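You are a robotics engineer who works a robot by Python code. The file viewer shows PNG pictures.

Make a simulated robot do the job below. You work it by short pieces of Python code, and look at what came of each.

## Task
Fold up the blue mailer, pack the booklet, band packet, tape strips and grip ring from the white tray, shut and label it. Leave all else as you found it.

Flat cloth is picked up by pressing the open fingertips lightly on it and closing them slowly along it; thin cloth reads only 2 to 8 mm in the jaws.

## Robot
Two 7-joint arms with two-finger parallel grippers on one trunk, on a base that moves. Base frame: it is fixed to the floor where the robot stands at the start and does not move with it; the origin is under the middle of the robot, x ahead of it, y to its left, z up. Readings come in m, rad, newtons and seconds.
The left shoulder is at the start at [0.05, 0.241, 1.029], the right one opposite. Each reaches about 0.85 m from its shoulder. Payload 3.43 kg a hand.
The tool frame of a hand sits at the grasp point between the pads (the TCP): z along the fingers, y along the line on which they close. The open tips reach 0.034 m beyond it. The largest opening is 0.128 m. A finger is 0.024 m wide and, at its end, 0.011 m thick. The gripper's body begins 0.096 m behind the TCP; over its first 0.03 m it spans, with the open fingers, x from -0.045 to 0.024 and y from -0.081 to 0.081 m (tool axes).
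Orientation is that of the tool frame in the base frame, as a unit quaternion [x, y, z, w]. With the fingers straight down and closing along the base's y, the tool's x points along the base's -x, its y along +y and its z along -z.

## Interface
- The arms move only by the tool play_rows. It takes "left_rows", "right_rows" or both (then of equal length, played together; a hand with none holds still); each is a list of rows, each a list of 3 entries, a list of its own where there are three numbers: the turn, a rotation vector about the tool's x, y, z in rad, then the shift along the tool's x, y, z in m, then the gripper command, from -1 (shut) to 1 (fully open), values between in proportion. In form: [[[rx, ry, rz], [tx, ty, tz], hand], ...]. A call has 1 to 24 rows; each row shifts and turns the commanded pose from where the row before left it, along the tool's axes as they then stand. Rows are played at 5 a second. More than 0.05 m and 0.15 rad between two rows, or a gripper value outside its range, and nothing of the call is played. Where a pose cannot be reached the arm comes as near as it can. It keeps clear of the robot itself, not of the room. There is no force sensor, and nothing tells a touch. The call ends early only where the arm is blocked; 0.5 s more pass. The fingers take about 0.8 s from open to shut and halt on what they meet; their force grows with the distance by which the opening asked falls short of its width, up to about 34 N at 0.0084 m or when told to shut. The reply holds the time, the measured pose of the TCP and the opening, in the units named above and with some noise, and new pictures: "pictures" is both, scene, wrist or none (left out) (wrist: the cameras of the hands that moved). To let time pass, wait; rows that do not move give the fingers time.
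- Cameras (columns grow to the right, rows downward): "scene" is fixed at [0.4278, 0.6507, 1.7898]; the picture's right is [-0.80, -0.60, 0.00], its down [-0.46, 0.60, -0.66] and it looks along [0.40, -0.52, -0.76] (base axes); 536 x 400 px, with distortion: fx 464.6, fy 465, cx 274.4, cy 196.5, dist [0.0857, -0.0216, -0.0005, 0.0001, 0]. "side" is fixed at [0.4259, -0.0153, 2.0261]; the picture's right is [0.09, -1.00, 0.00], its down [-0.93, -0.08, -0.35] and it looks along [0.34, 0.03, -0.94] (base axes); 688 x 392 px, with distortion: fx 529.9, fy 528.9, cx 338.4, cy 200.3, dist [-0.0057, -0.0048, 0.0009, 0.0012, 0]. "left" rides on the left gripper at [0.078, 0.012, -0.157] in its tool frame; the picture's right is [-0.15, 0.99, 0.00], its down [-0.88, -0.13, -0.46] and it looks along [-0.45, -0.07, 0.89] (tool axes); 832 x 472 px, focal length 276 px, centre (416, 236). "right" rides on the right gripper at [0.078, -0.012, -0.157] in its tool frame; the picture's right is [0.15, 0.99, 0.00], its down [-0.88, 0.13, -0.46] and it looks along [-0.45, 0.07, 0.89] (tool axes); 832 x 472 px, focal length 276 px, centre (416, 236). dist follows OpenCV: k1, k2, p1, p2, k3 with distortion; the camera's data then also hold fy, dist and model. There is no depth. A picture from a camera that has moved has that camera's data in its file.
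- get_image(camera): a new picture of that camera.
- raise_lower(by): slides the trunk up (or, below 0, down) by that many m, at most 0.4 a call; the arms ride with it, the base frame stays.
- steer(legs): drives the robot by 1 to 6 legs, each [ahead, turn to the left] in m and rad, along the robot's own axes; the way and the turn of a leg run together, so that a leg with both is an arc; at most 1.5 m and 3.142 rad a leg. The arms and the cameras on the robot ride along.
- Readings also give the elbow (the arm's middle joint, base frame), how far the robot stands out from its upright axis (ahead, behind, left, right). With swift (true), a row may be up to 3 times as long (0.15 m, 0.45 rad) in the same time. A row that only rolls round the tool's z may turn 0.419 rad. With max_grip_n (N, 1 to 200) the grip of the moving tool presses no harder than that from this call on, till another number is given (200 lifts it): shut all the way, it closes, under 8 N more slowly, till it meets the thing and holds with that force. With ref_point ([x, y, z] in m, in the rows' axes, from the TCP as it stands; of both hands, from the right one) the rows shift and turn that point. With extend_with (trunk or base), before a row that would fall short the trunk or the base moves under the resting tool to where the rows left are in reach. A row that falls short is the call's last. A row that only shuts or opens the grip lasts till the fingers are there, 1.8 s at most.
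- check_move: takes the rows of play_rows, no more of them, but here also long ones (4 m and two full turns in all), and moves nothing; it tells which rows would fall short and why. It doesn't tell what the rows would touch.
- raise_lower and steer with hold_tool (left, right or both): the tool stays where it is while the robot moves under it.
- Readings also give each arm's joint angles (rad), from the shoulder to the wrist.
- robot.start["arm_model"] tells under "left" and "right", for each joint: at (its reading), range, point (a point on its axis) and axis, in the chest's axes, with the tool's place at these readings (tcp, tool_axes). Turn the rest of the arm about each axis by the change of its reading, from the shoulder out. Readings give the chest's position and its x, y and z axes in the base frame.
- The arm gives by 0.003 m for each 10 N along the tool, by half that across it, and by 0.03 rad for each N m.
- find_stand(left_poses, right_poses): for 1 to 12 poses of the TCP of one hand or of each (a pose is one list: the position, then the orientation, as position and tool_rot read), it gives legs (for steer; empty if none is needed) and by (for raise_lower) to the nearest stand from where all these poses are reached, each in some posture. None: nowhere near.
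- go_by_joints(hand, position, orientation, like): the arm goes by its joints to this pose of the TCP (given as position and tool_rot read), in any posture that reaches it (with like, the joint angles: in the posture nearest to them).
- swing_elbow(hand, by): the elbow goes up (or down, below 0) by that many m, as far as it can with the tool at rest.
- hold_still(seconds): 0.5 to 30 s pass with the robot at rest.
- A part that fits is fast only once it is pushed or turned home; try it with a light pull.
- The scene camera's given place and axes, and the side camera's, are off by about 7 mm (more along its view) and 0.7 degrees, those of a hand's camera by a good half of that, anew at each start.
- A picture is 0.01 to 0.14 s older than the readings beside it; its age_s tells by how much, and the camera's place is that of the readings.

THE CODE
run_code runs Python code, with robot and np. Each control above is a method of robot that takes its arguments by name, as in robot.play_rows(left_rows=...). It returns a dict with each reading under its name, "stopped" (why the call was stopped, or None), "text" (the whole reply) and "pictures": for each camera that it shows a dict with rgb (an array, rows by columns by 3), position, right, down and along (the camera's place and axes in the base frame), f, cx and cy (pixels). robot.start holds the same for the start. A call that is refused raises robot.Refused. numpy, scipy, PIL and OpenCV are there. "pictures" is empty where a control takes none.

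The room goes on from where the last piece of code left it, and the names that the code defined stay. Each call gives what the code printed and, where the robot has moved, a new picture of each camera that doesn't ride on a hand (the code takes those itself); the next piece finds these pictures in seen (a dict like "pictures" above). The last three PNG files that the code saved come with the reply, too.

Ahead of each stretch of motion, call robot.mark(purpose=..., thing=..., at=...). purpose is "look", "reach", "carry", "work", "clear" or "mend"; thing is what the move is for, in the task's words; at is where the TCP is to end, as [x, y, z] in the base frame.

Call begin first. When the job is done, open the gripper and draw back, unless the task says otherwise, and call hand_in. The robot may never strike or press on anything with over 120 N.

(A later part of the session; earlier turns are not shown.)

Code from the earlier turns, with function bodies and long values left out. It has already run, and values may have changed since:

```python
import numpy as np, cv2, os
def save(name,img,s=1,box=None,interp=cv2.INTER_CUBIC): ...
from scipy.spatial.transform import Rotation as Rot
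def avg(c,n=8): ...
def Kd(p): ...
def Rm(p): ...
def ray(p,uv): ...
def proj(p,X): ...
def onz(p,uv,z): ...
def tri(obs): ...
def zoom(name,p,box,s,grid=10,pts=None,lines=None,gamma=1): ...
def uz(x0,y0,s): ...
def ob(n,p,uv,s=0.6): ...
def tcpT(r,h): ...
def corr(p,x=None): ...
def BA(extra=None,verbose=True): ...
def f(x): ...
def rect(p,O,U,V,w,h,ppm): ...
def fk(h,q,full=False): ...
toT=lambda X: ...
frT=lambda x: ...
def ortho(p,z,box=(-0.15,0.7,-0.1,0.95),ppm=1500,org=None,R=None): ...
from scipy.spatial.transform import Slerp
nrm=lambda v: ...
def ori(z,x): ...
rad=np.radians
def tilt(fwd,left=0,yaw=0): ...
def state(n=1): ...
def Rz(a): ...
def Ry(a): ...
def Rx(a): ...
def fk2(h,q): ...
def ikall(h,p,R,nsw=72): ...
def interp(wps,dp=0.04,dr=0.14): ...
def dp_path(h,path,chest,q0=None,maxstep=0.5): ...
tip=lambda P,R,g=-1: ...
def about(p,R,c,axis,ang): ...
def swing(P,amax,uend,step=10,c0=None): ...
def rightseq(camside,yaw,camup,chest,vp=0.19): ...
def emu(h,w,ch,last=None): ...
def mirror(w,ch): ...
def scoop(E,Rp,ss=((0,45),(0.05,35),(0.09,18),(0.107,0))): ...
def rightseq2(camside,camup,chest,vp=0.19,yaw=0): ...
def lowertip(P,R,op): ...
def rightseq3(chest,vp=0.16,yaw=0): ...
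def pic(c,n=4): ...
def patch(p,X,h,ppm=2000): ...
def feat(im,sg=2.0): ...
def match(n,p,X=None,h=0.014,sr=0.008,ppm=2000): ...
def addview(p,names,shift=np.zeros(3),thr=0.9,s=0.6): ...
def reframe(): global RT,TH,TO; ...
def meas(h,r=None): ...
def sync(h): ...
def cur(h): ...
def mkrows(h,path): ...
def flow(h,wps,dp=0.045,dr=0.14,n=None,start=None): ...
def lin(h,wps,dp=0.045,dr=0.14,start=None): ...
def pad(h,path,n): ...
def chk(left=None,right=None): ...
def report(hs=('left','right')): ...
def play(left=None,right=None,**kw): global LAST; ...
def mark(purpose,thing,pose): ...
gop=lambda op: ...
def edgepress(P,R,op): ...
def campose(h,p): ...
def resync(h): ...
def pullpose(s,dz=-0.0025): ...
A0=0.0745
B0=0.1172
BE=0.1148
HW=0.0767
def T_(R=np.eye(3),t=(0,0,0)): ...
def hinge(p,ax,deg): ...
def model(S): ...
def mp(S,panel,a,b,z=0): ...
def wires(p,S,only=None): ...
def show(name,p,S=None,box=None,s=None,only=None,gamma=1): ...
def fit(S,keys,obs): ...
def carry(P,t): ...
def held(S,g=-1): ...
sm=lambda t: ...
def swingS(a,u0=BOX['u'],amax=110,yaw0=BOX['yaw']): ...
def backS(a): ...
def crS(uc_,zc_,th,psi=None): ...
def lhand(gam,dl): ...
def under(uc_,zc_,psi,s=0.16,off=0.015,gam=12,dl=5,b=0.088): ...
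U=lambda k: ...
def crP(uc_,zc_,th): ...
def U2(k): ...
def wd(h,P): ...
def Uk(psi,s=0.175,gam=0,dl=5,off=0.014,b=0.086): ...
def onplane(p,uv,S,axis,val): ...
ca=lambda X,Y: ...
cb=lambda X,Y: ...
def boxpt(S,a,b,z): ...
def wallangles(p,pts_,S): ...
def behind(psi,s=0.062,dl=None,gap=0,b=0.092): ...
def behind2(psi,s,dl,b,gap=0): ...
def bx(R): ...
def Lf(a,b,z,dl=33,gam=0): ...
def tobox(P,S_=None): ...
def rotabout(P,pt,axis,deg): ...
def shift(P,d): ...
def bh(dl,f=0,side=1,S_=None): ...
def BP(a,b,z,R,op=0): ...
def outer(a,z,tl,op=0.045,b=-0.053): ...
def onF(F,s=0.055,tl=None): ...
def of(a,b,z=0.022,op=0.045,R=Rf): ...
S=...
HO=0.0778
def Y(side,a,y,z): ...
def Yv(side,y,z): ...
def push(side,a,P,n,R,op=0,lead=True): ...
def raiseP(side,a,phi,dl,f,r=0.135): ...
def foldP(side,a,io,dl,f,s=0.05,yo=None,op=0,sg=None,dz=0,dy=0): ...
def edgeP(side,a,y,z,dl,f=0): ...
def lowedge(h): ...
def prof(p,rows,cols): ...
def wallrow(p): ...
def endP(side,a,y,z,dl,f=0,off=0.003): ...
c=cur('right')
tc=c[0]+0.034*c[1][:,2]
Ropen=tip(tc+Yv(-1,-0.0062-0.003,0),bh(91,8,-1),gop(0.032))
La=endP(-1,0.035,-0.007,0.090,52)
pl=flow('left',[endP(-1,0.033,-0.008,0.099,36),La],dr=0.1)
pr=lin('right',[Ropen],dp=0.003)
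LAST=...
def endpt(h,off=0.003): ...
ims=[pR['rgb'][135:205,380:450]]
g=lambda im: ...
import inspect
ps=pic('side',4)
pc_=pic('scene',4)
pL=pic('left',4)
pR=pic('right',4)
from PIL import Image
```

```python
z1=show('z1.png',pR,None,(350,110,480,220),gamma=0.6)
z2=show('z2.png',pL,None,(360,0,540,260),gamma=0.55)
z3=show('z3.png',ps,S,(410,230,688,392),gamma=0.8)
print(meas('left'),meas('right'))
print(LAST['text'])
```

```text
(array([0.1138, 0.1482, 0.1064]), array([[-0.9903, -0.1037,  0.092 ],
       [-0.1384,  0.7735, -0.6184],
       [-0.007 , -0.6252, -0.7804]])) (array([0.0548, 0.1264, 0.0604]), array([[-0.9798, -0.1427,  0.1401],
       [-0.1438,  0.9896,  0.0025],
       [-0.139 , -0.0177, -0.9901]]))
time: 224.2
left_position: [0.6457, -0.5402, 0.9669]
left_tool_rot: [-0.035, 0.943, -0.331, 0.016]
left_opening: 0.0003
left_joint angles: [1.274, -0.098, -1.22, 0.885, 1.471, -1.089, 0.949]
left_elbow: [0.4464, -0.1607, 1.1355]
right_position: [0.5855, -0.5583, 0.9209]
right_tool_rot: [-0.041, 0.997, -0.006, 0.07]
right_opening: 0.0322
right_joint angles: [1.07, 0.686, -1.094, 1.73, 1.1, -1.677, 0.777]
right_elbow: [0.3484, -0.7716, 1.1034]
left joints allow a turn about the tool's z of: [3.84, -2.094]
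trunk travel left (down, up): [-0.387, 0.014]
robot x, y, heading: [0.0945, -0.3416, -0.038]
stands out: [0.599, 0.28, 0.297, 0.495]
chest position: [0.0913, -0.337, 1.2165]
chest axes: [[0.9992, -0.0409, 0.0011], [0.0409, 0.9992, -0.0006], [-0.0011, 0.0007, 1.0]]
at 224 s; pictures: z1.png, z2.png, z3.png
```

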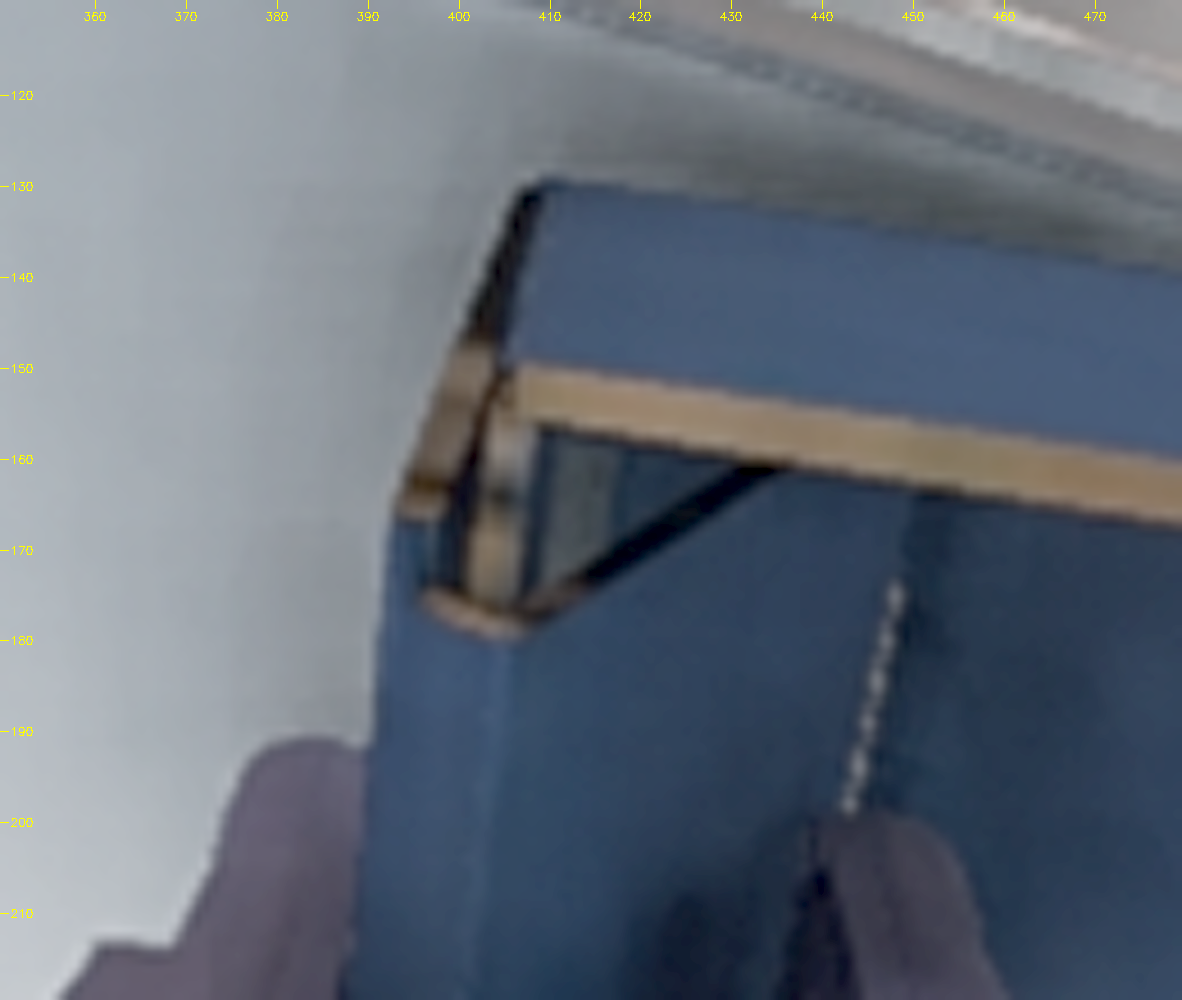

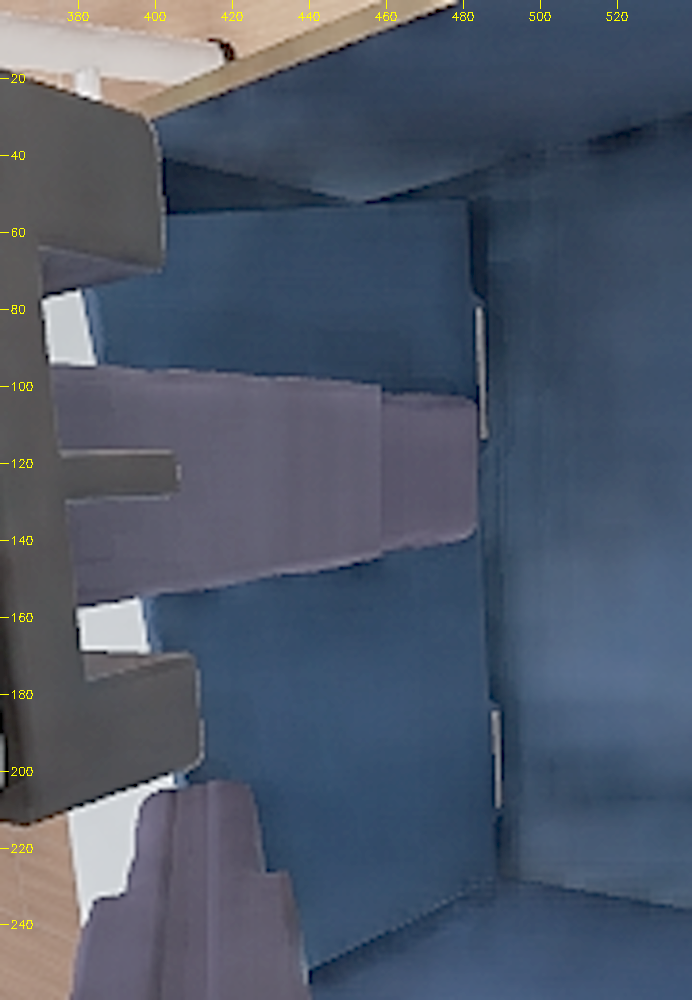

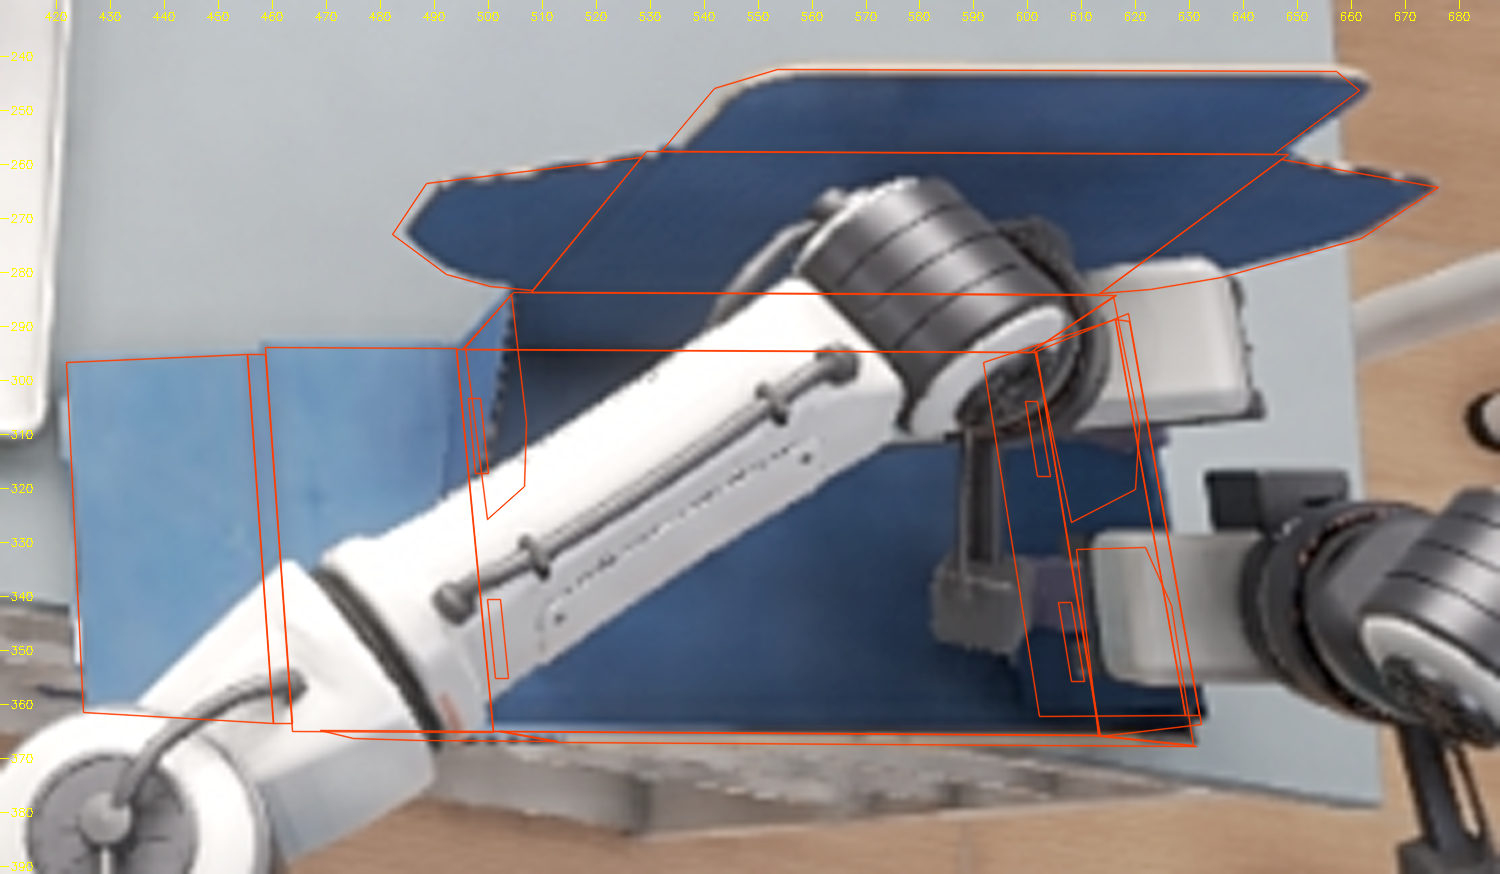

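```python
def spanR(f=4,cam=1):
    return Rz(rad(S['yaw']))@ori([np.sin(rad(f)),0,-np.cos(rad(f))],[0,cam,0])
def mixR(R1,R2,t): return Slerp([0,1],Rot.from_matrix([R1,R2]))(t).as_matrix()
res={}
for cam in (1,-1):
    Rf=spanR(4,cam)
    w1=BP(0.027,-0.088,0.100,bh(53,0,1),0)
    w2=BP(-0.015,0.02,0.108,mixR(bh(53,0,1),Rf,0.45),0.06)
    w3=BP(-0.023,0.118,0.094,Rf,0.128)
    pth=flow('left',[w1,w2,w3]); print(cam,len(pth),wd('left',w3)); res[cam]=pth
    chk(left=pth)
```

```text
1 13 0.4663729332382753
check(13 rows): every row is in reach
-1 13 0.4663729332382753
check(13 rows): every row is in reach
at 224 s; pictures: scene, side
```

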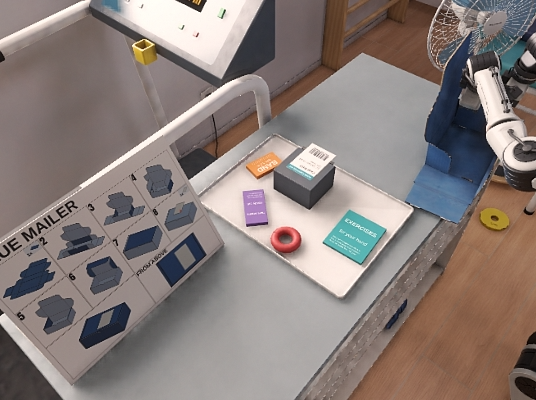

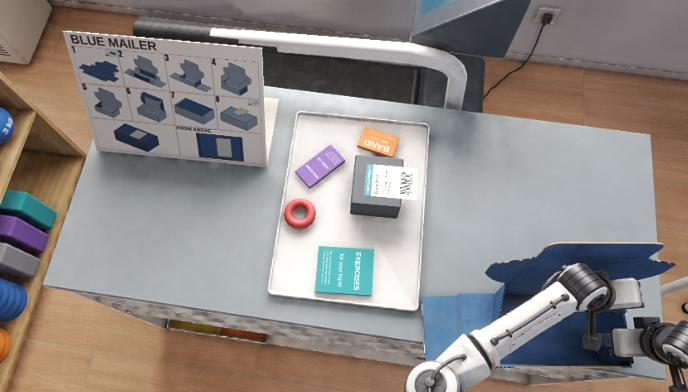

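```python
Rspan=spanR(4,1)
pth=res[1]
mark('reach','blue mailer: front wall and back-left ear',pth[-1])
play(left=pth)
ps=pic('side'); pL=pic('left'); pR=pic('right'); pc_=pic('scene')
z1=show('z1.png',pL,S,(150,0,680,330),gamma=0.7,only=['base','F','B','eBL','eFL','oL'])
z2=show('z2.png',pR,S,(340,90,832,400),gamma=0.7,only=['base','F','B','eBL','eFL','oL','oR'])
z3=show('z3.png',ps,S,(410,230,688,392),gamma=0.8)
```

```text
NOTE None ["left joints allow a turn about the tool's z of: [2.793, -3.316]"]
t 227.3 chest [-0.4501  0.315   0.3562]
left tcp [0.0268 0.3479 0.1252] tip [0.0293 0.3483 0.0913] err mm [ 2.   0.3 -2.7] rot [ 0.002 -0.005 -0.001] open 0.1279 q [1.501, 0.258, -1.473, 1.543, 1.428, -1.637, -0.18]
at 227 s; pictures: scene, side, z1.png, z2.png, z3.png
```

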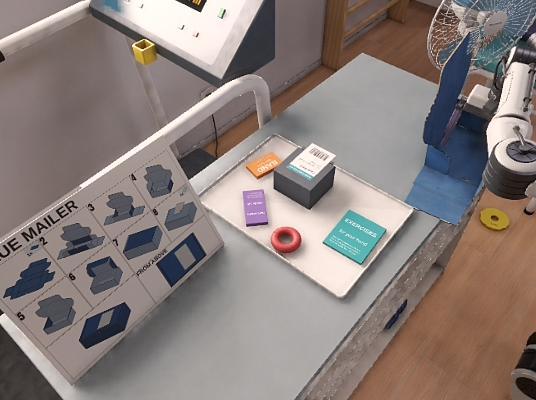

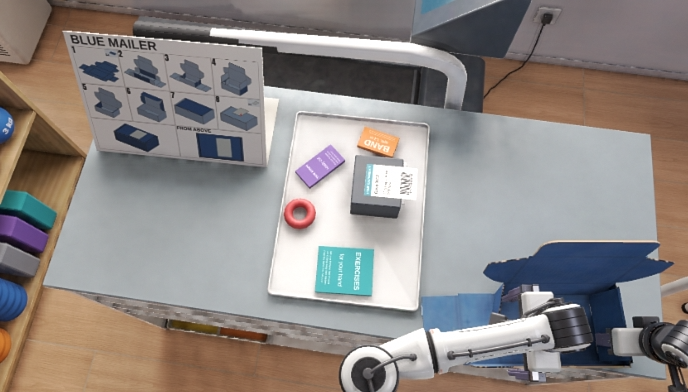

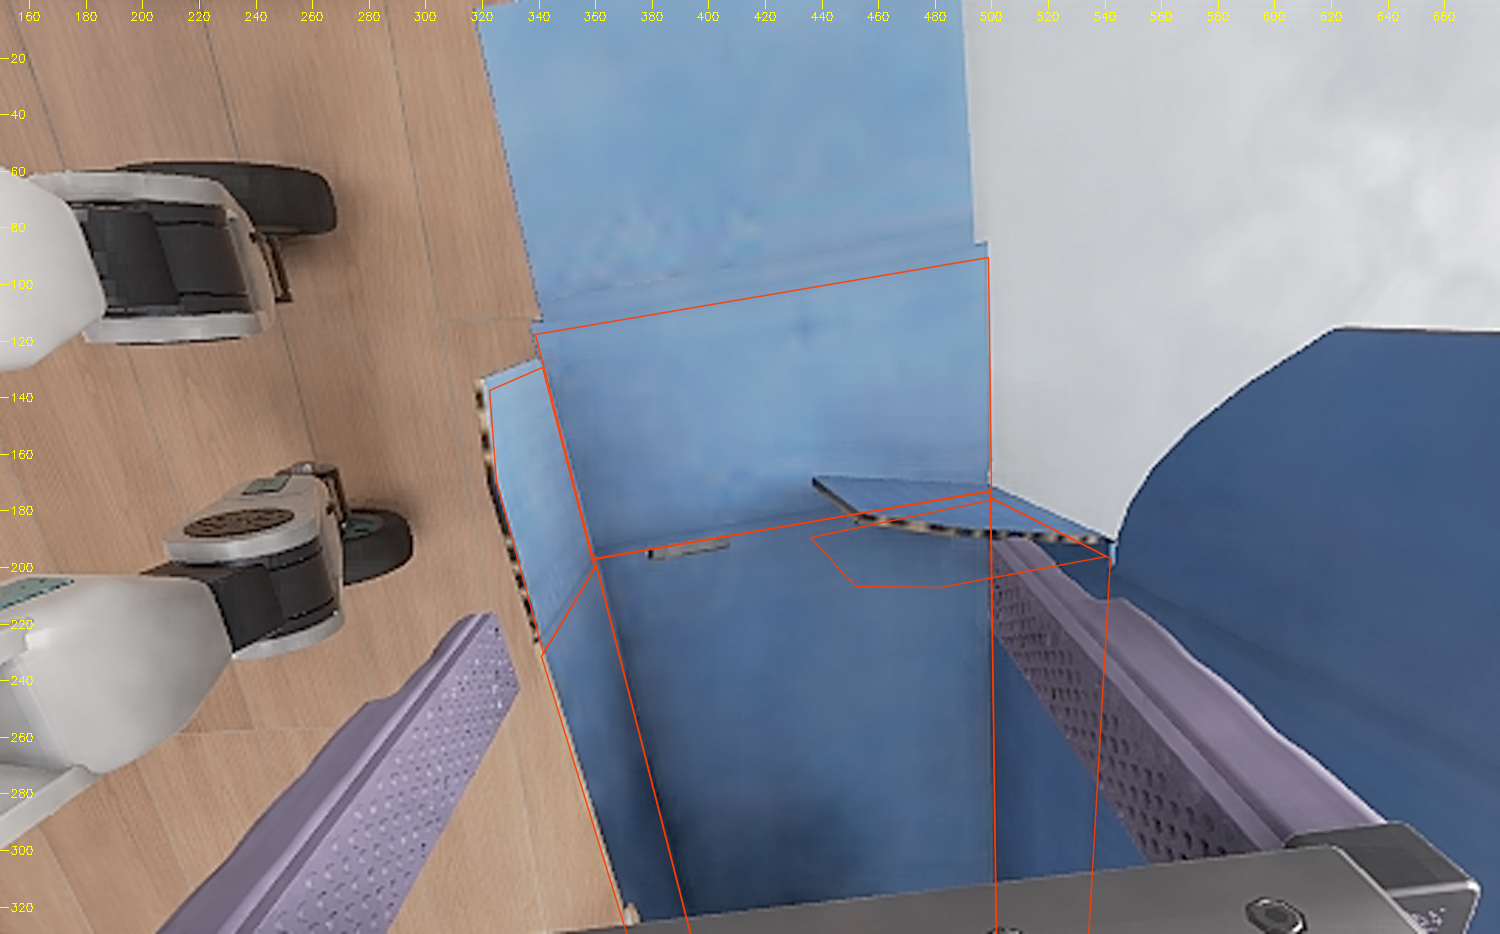

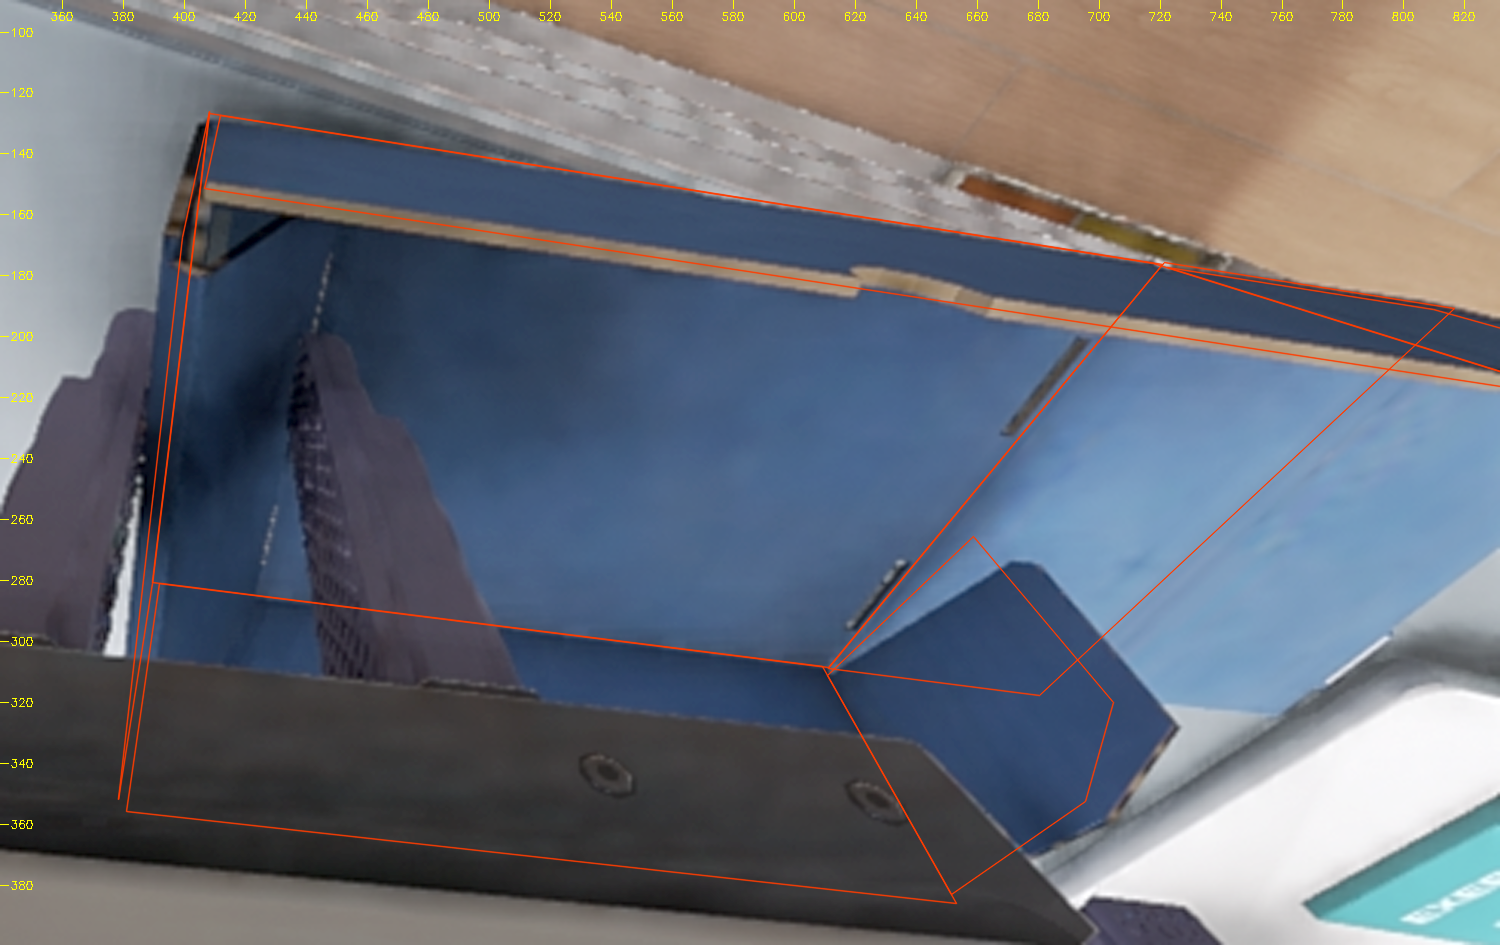

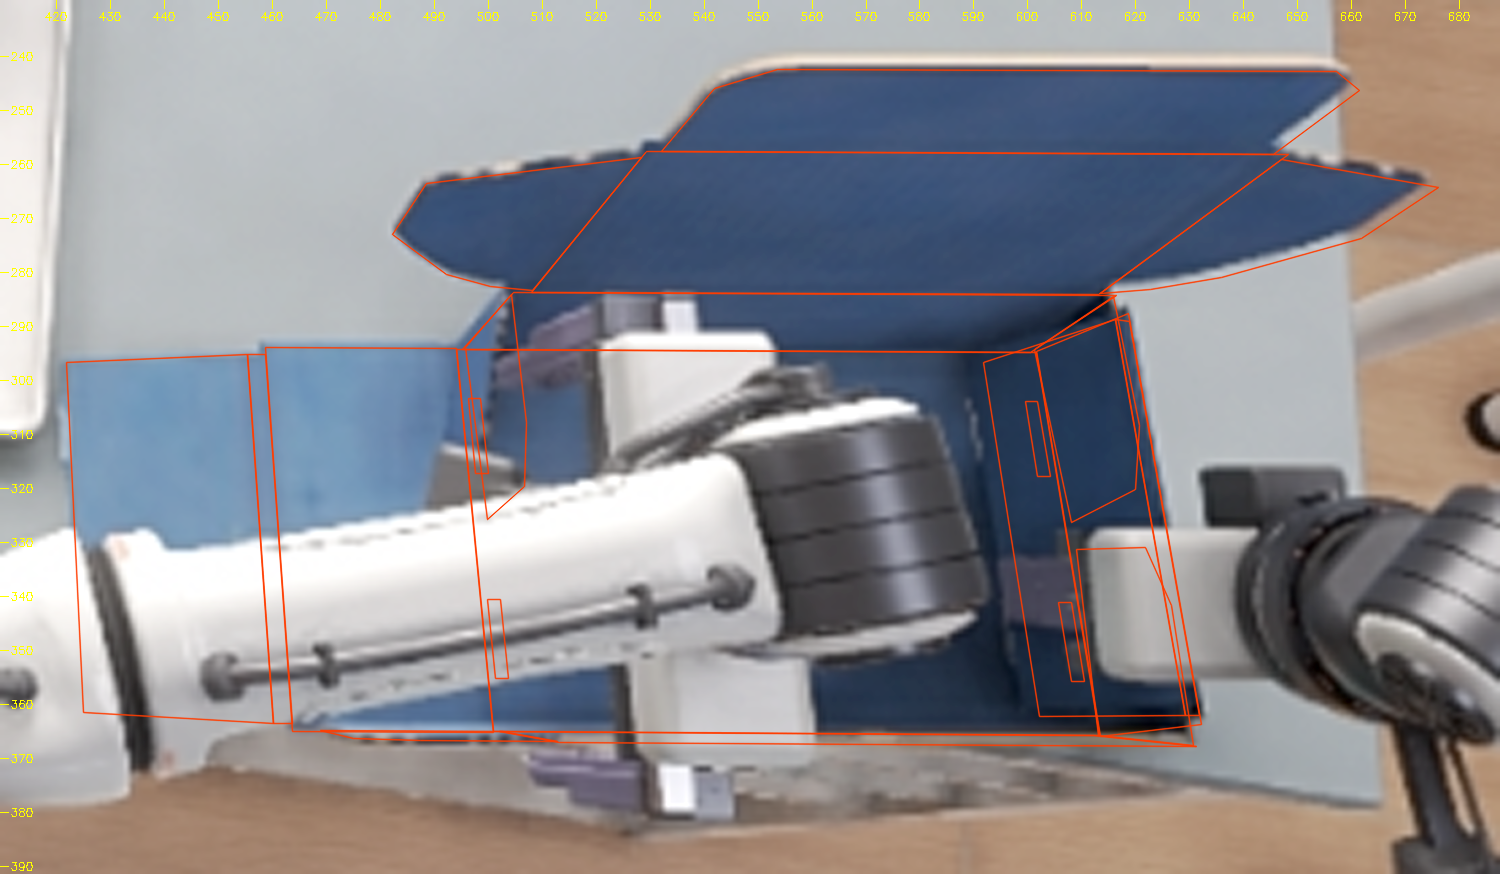

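```python
a_=A0
obs=[(pL,(437,169.5),'eBL',a_+0.0067,BE+0.0685),(pL,(454,182.5),'eBL',a_+0.059,BE+0.068),(pL,(543,190.5),'eBL',a_+0.0742,BE),
     (pL,(320,134),'eFL',-a_-0.059,BE+0.068),(pL,(340,126),'eFL',-a_-0.0067,BE+0.0685),
     (pL,(338,113.5),'oL',-0.075,B0+HO),(pL,(499,85.5),'oL',0.075,B0+HO),
     (pR,(675,274.5),'eBL',a_+0.0067,BE+0.0685),(pR,(726,328),'eBL',a_+0.059,BE+0.068),(pR,(704,359),'eBL',a_+0.072,BE+0.0435),
     (pR,(406,152.5),'F',-a_-HW,-BE),(pR,(611,309),'B',a_+0.002,BE)]
S2=fit(S,['u','v','yaw','F','B','eBL'],obs)
for l in (0,0.02,0.0435): print(l,tobox(mp(S2,'eBL',A0+0.0742-l*0.05,BE+l)).round(4))
print('front top',tobox(mp(S2,'F',-A0-HW,BE)).round(4))
print('cam',toT(pL['position']),pL['sd'])
print(tobox(tri([(corr(pL),(454,182.5)),(corr(pR),(726,328))])[0]*1) if False else tobox(toT(tri([(corr(pL),(454,182.5)),(corr(pR),(726,328))])[0])))
print(tobox(toT(tri([(corr(pL),(478,186.5)),(corr(pR),(704,359))])[0])))
r=robot.get_image(camera='left'); print(r['text'][:600])
```

```text
{'u': 0.0686, 'v': 0.2375, 'yaw': 8.6153, 'F': 81.8734, 'B': 84.7857, 'eBL': 75.9285} res [2.2 1.5 2.  4.2 3.  1.3 0.4 2.5 1.1 0.9 5.1 2.1]
0 [0.0827 0.1185 0.0751]
0.02 [0.0632 0.1232 0.0759]
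0.0435 [0.0404 0.1287 0.0768]
front top [-0.0839  0.1169  0.0771]
cam [0.0143 0.4256 0.281 ] [0. 0. 0.]
[0.0149 0.1353 0.0661]
[0.036  0.1294 0.0753]
taken
at 227 s; pictures: none, as the robot has not moved
```

```python
P1=BP(-0.0258,0.122,0.084,Rspan,0.128)
P2=BP(-0.0255,0.122,0.070,Rspan,0.128)
mark('reach','blue mailer: front wall and back-left ear',P2)
play(left=flow('left',[P1,P2],dp=0.009))
def tipbox(h):
    p,R=meas(h); return tobox(p+0.034*R[:,2])
print(tipbox('left').round(4))
pL=pic('left'); pR=pic('right')
z1=show('z1.png',pL,None,(250,80,620,330),gamma=0.7)
z2=show('z2.png',pR,None,(340,90,832,400),gamma=0.7)
```

```text
NOTE None ["left joints allow a turn about the tool's z of: [2.793, -3.316]"]
t 228.3 chest [-0.4508  0.3146  0.3577]
left tcp [0.0211 0.3496 0.1051] tip [0.0239 0.35   0.0712] err mm [-0.7 -1.6  1.2] rot [ 0.003 -0.013  0.001] open 0.1276 q [1.464, 0.269, -1.494, 1.566, 1.388, -1.607, -0.162]
[-0.0259  0.1206  0.0712]
at 228 s; pictures: scene, side, z1.png, z2.png
```

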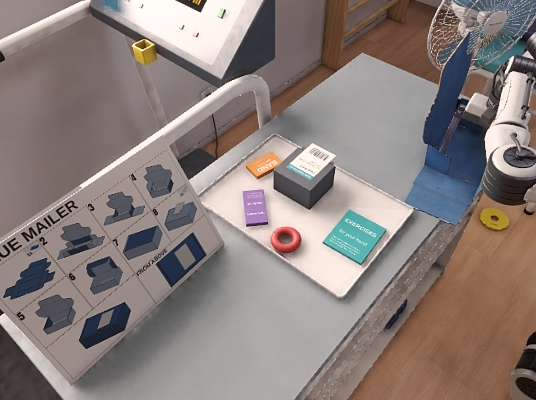

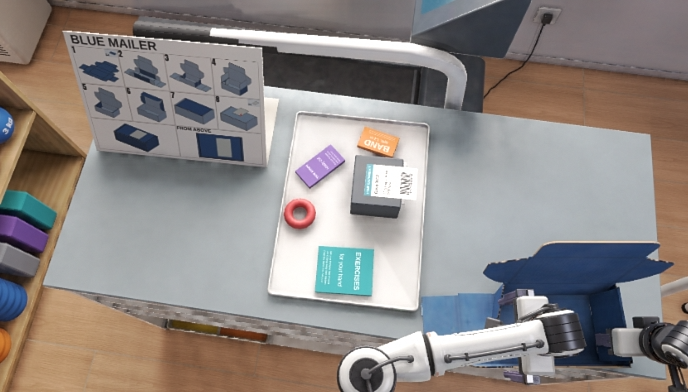

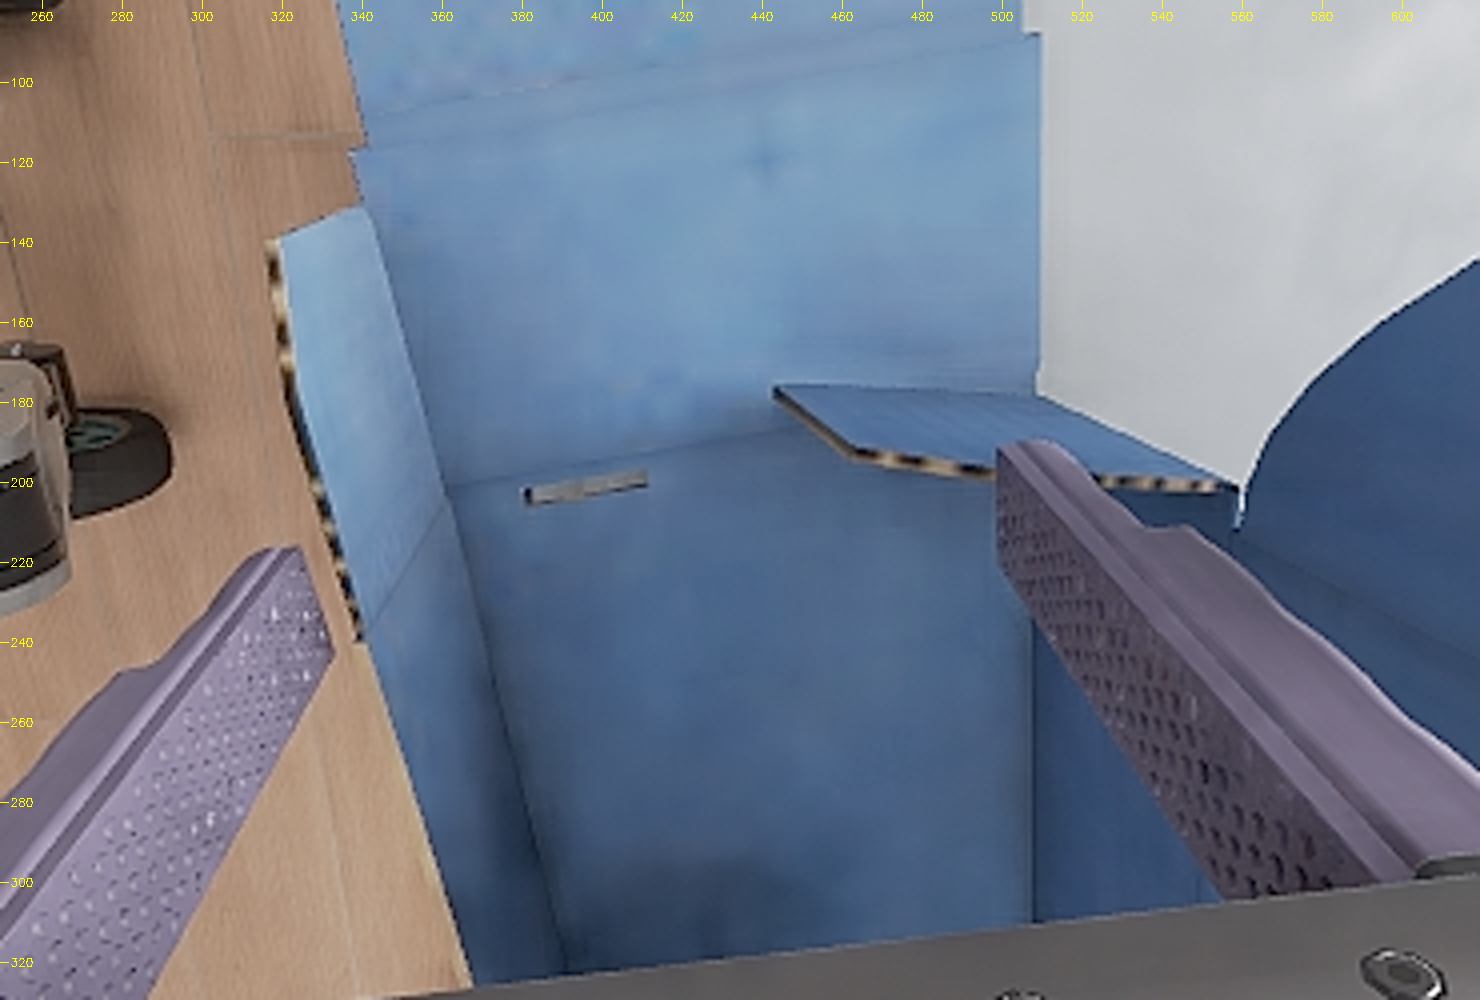

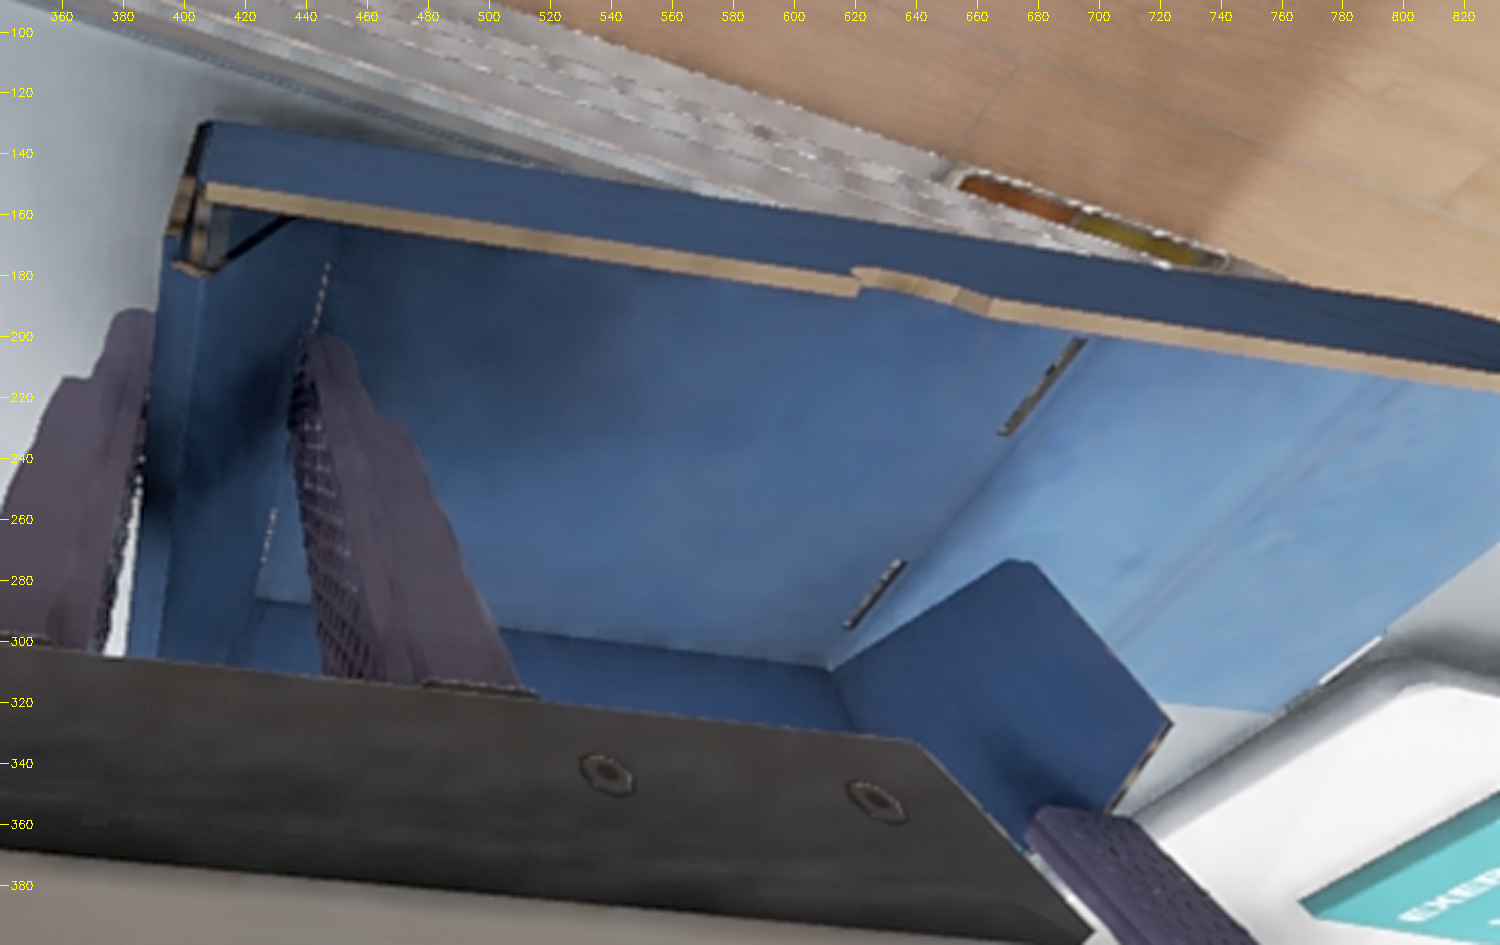

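```python
Pa=BP(-0.0250,0.122,0.0680,Rspan,0.1205)
Pb=BP(-0.0235,0.122,0.0665,Rspan,0.114)
Pc=BP(-0.0220,0.122,0.0652,Rspan,0.1085)
mark('work','blue mailer: draw front and back walls upright',Pc)
play(left=[Pa,Pb,Pc,Pc])
print(tipbox('left').round(4))
pR0=pR
pL=pic('left'); pR=pic('right'); ps=pic('side')
z1=show('z1.png',pL,None,(250,80,620,330),gamma=0.7)
z2=show('z2.png',pR,None,(340,90,832,400),gamma=0.7)
z3=show('z3.png',pR,None,(350,110,480,220),gamma=0.6)
```

```text
NOTE None ["left joints allow a turn about the tool's z of: [2.793, -3.316]"]
t 229.1 chest [-0.4508  0.3147  0.3576]
left tcp [0.0263 0.3517 0.1001] tip [0.029  0.352  0.0662] err mm [1.  0.1 1. ] rot [-0.002 -0.013  0.003] open 0.1093 q [1.457, 0.272, -1.496, 1.552, 1.381, -1.595, -0.18]
[-0.0206  0.1218  0.0662]
at 229 s; pictures: scene, side, z1.png, z2.png, z3.png
```

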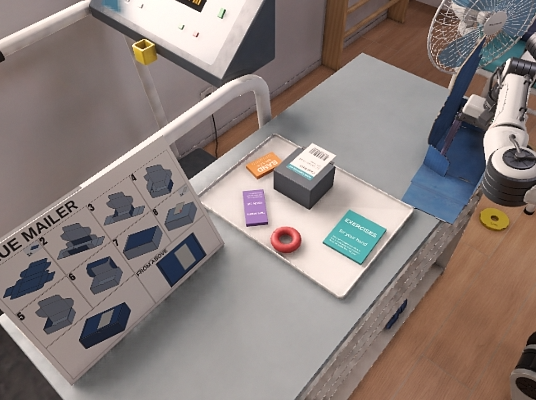

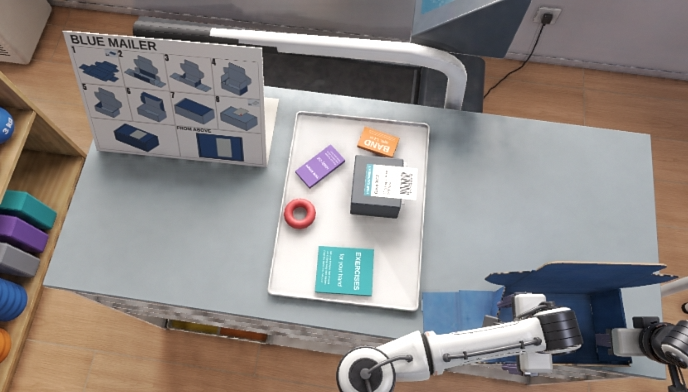

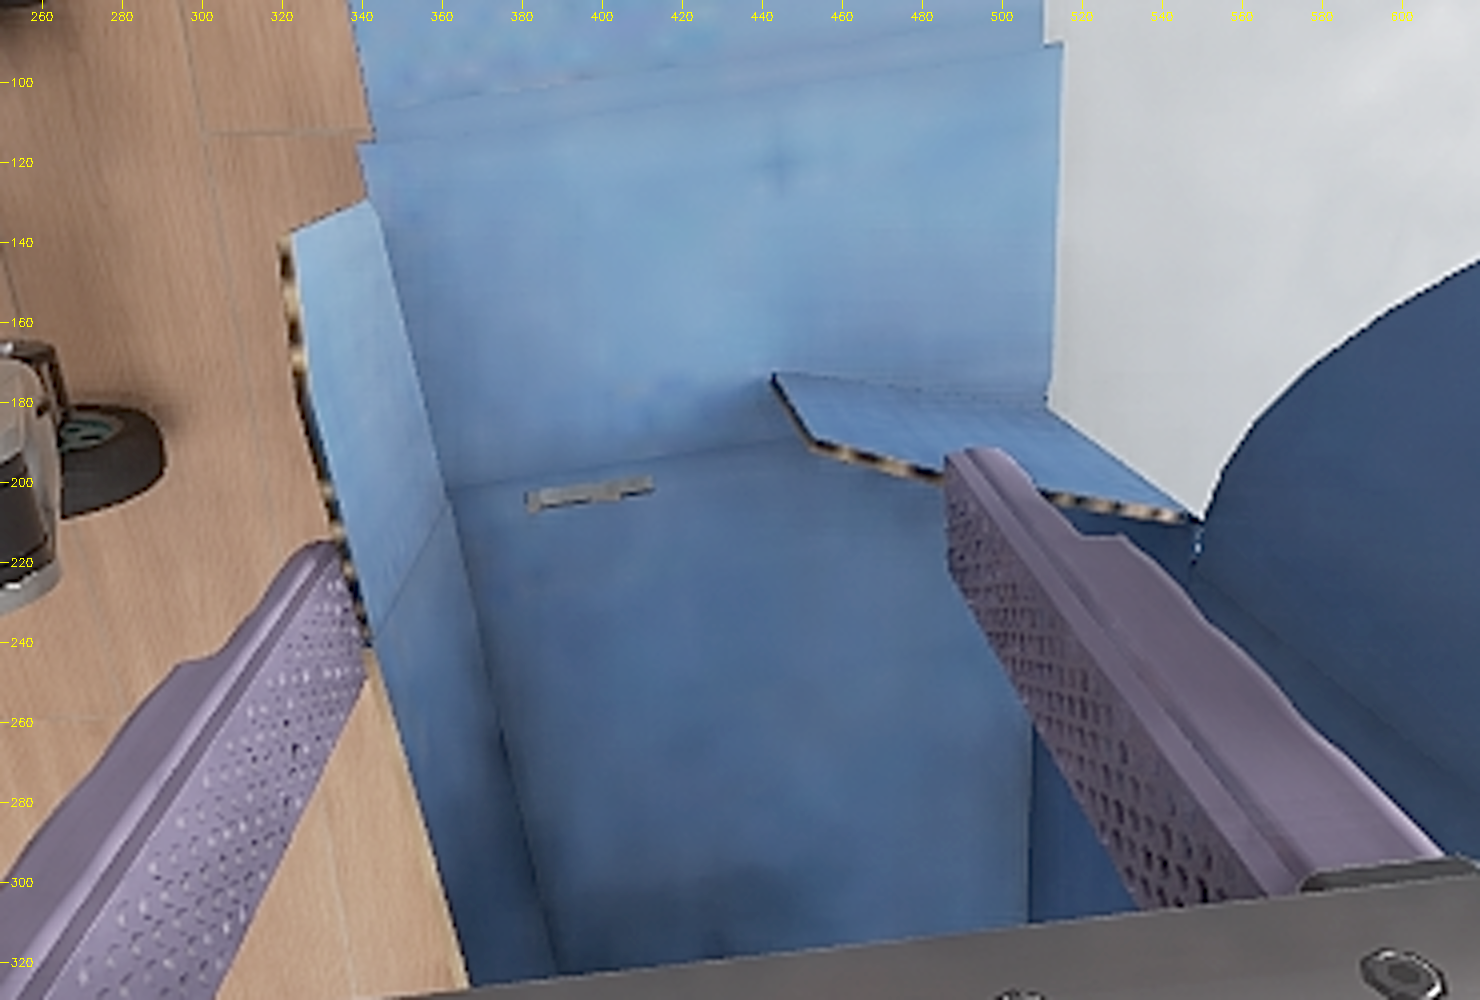

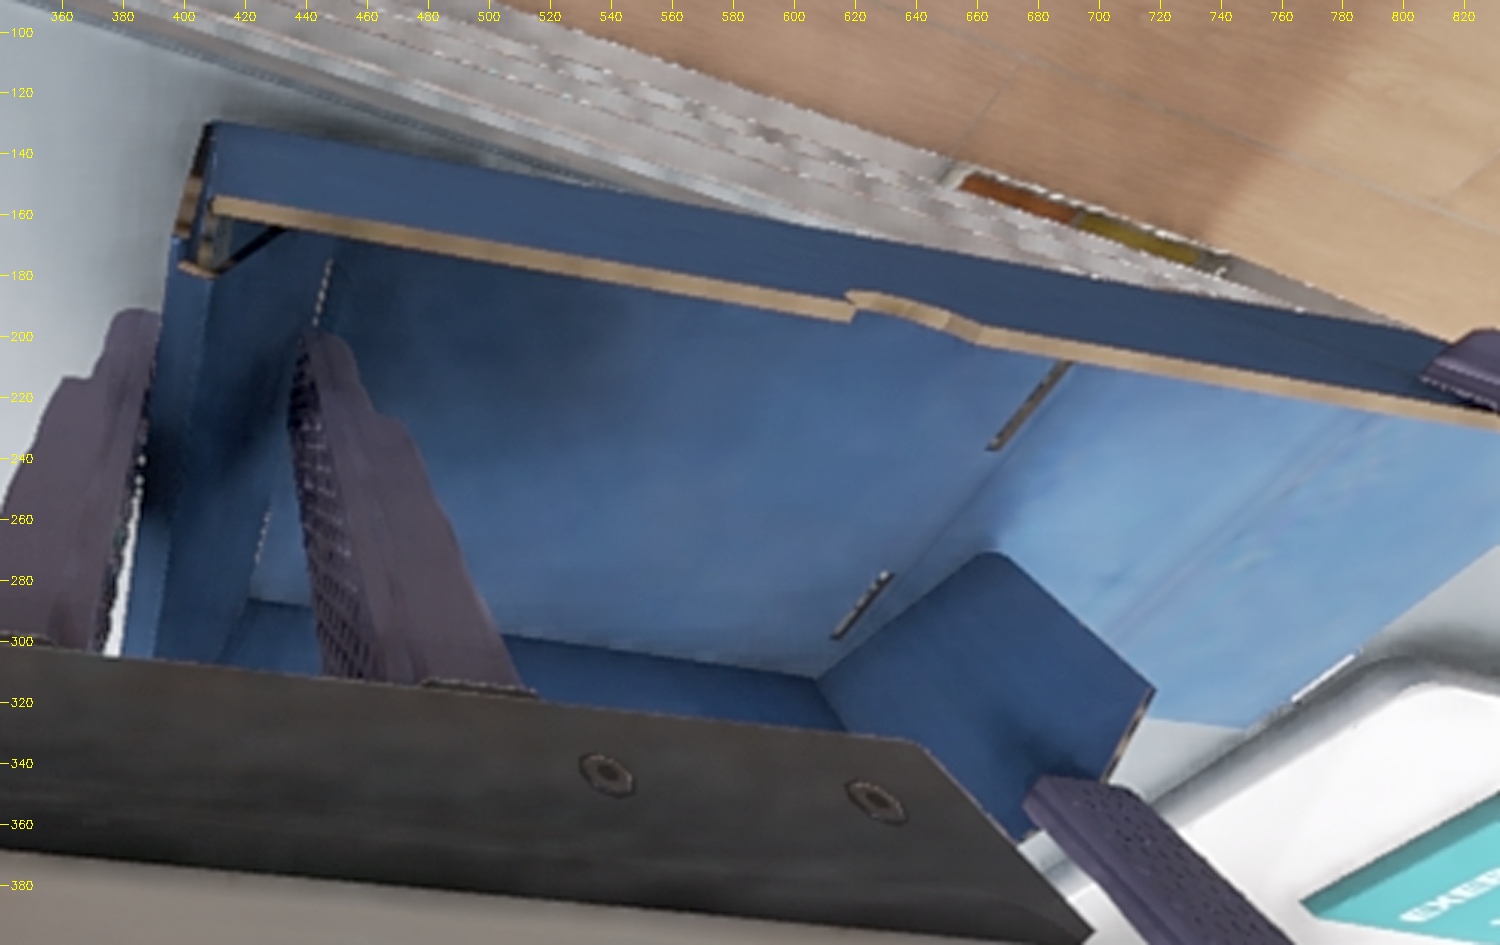

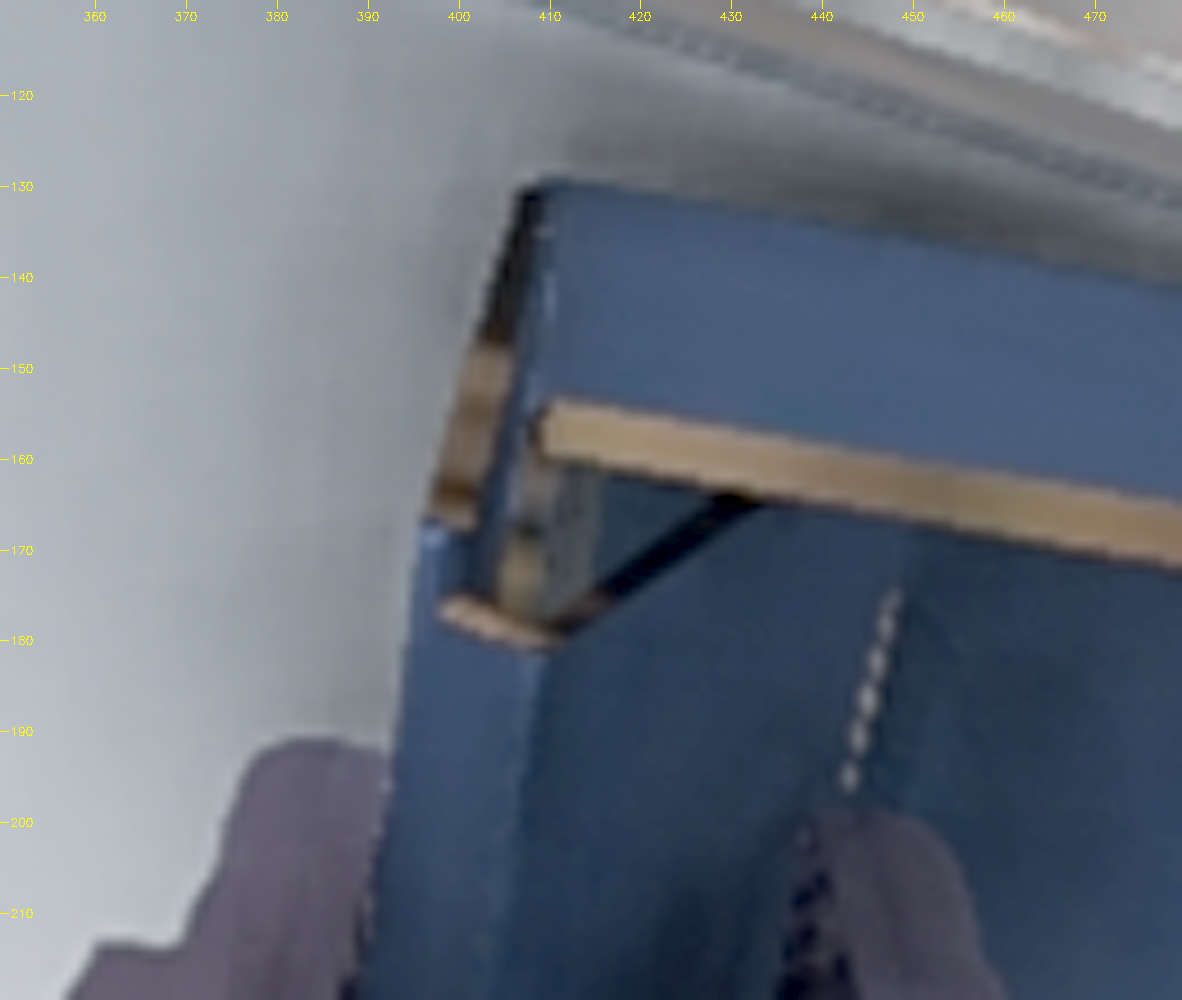

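```python
obs=[(pL,(442.5,174),'eBL',a_+0.0067,BE+0.0685),(pL,(452,190.5),'eBL',a_+0.059,BE+0.068),(pL,(549,210),'eBL',a_+0.0742,BE),
     (pL,(321,138),'eFL',-a_-0.059,BE+0.068),(pL,(341,129.5),'eFL',-a_-0.0067,BE+0.0685),
     (pL,(339,115.5),'oL',-0.075,B0+HO),(pL,(515,90.5),'oL',0.075,B0+HO),
     (pR,(665,270.5),'eBL',a_+0.0067,BE+0.0685),(pR,(718,316),'eBL',a_+0.059,BE+0.068),
     (pR,(409,156.5),'F',-a_-HW,-BE),(pR,(608,312),'B',a_+0.002,BE)]
S3=fit(S2,['u','v','yaw','F','B','eBL'],obs)
# the front wall's lean, from the right camera alone: top edge against the outer wall's front edge
for nm,p,top,ow in (('before',pR0,(406,152.5),(396,165)),('now',pR,(409,156.5),(399.5,165.5))):
    A=onplane(p,top,S3,2,0.0779); Bq=onplane(p,ow,S3,2,0.079); print(nm,A.round(4),Bq.round(4),'lean',np.degrees((Bq[0]-A[0])/0.0767).round(1))
z3=show('z3.png',ps,S3,(410,230,688,392),gamma=0.8)
z2=show('z2.png',pR,S3,(340,90,832,400),gamma=0.7,only=['base','F','B','eBL','eFL','oL','oR'])
```

```text
{'u': 0.0697, 'v': 0.2374, 'yaw': 6.9275, 'F': 83.869, 'B': 93.013, 'eBL': 74.4366} res [1.3 1.3 3.1 3.7 1.6 0.  0.5 1.7 0.5 3.8 2.2]
before [-0.0846 -0.1183  0.0779] [-0.0784 -0.122   0.079 ] lean 4.6
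now [-0.0829 -0.1166  0.0779] [-0.0784 -0.1202  0.079 ] lean 3.4
at 229 s; pictures: z3.png, z2.png
```

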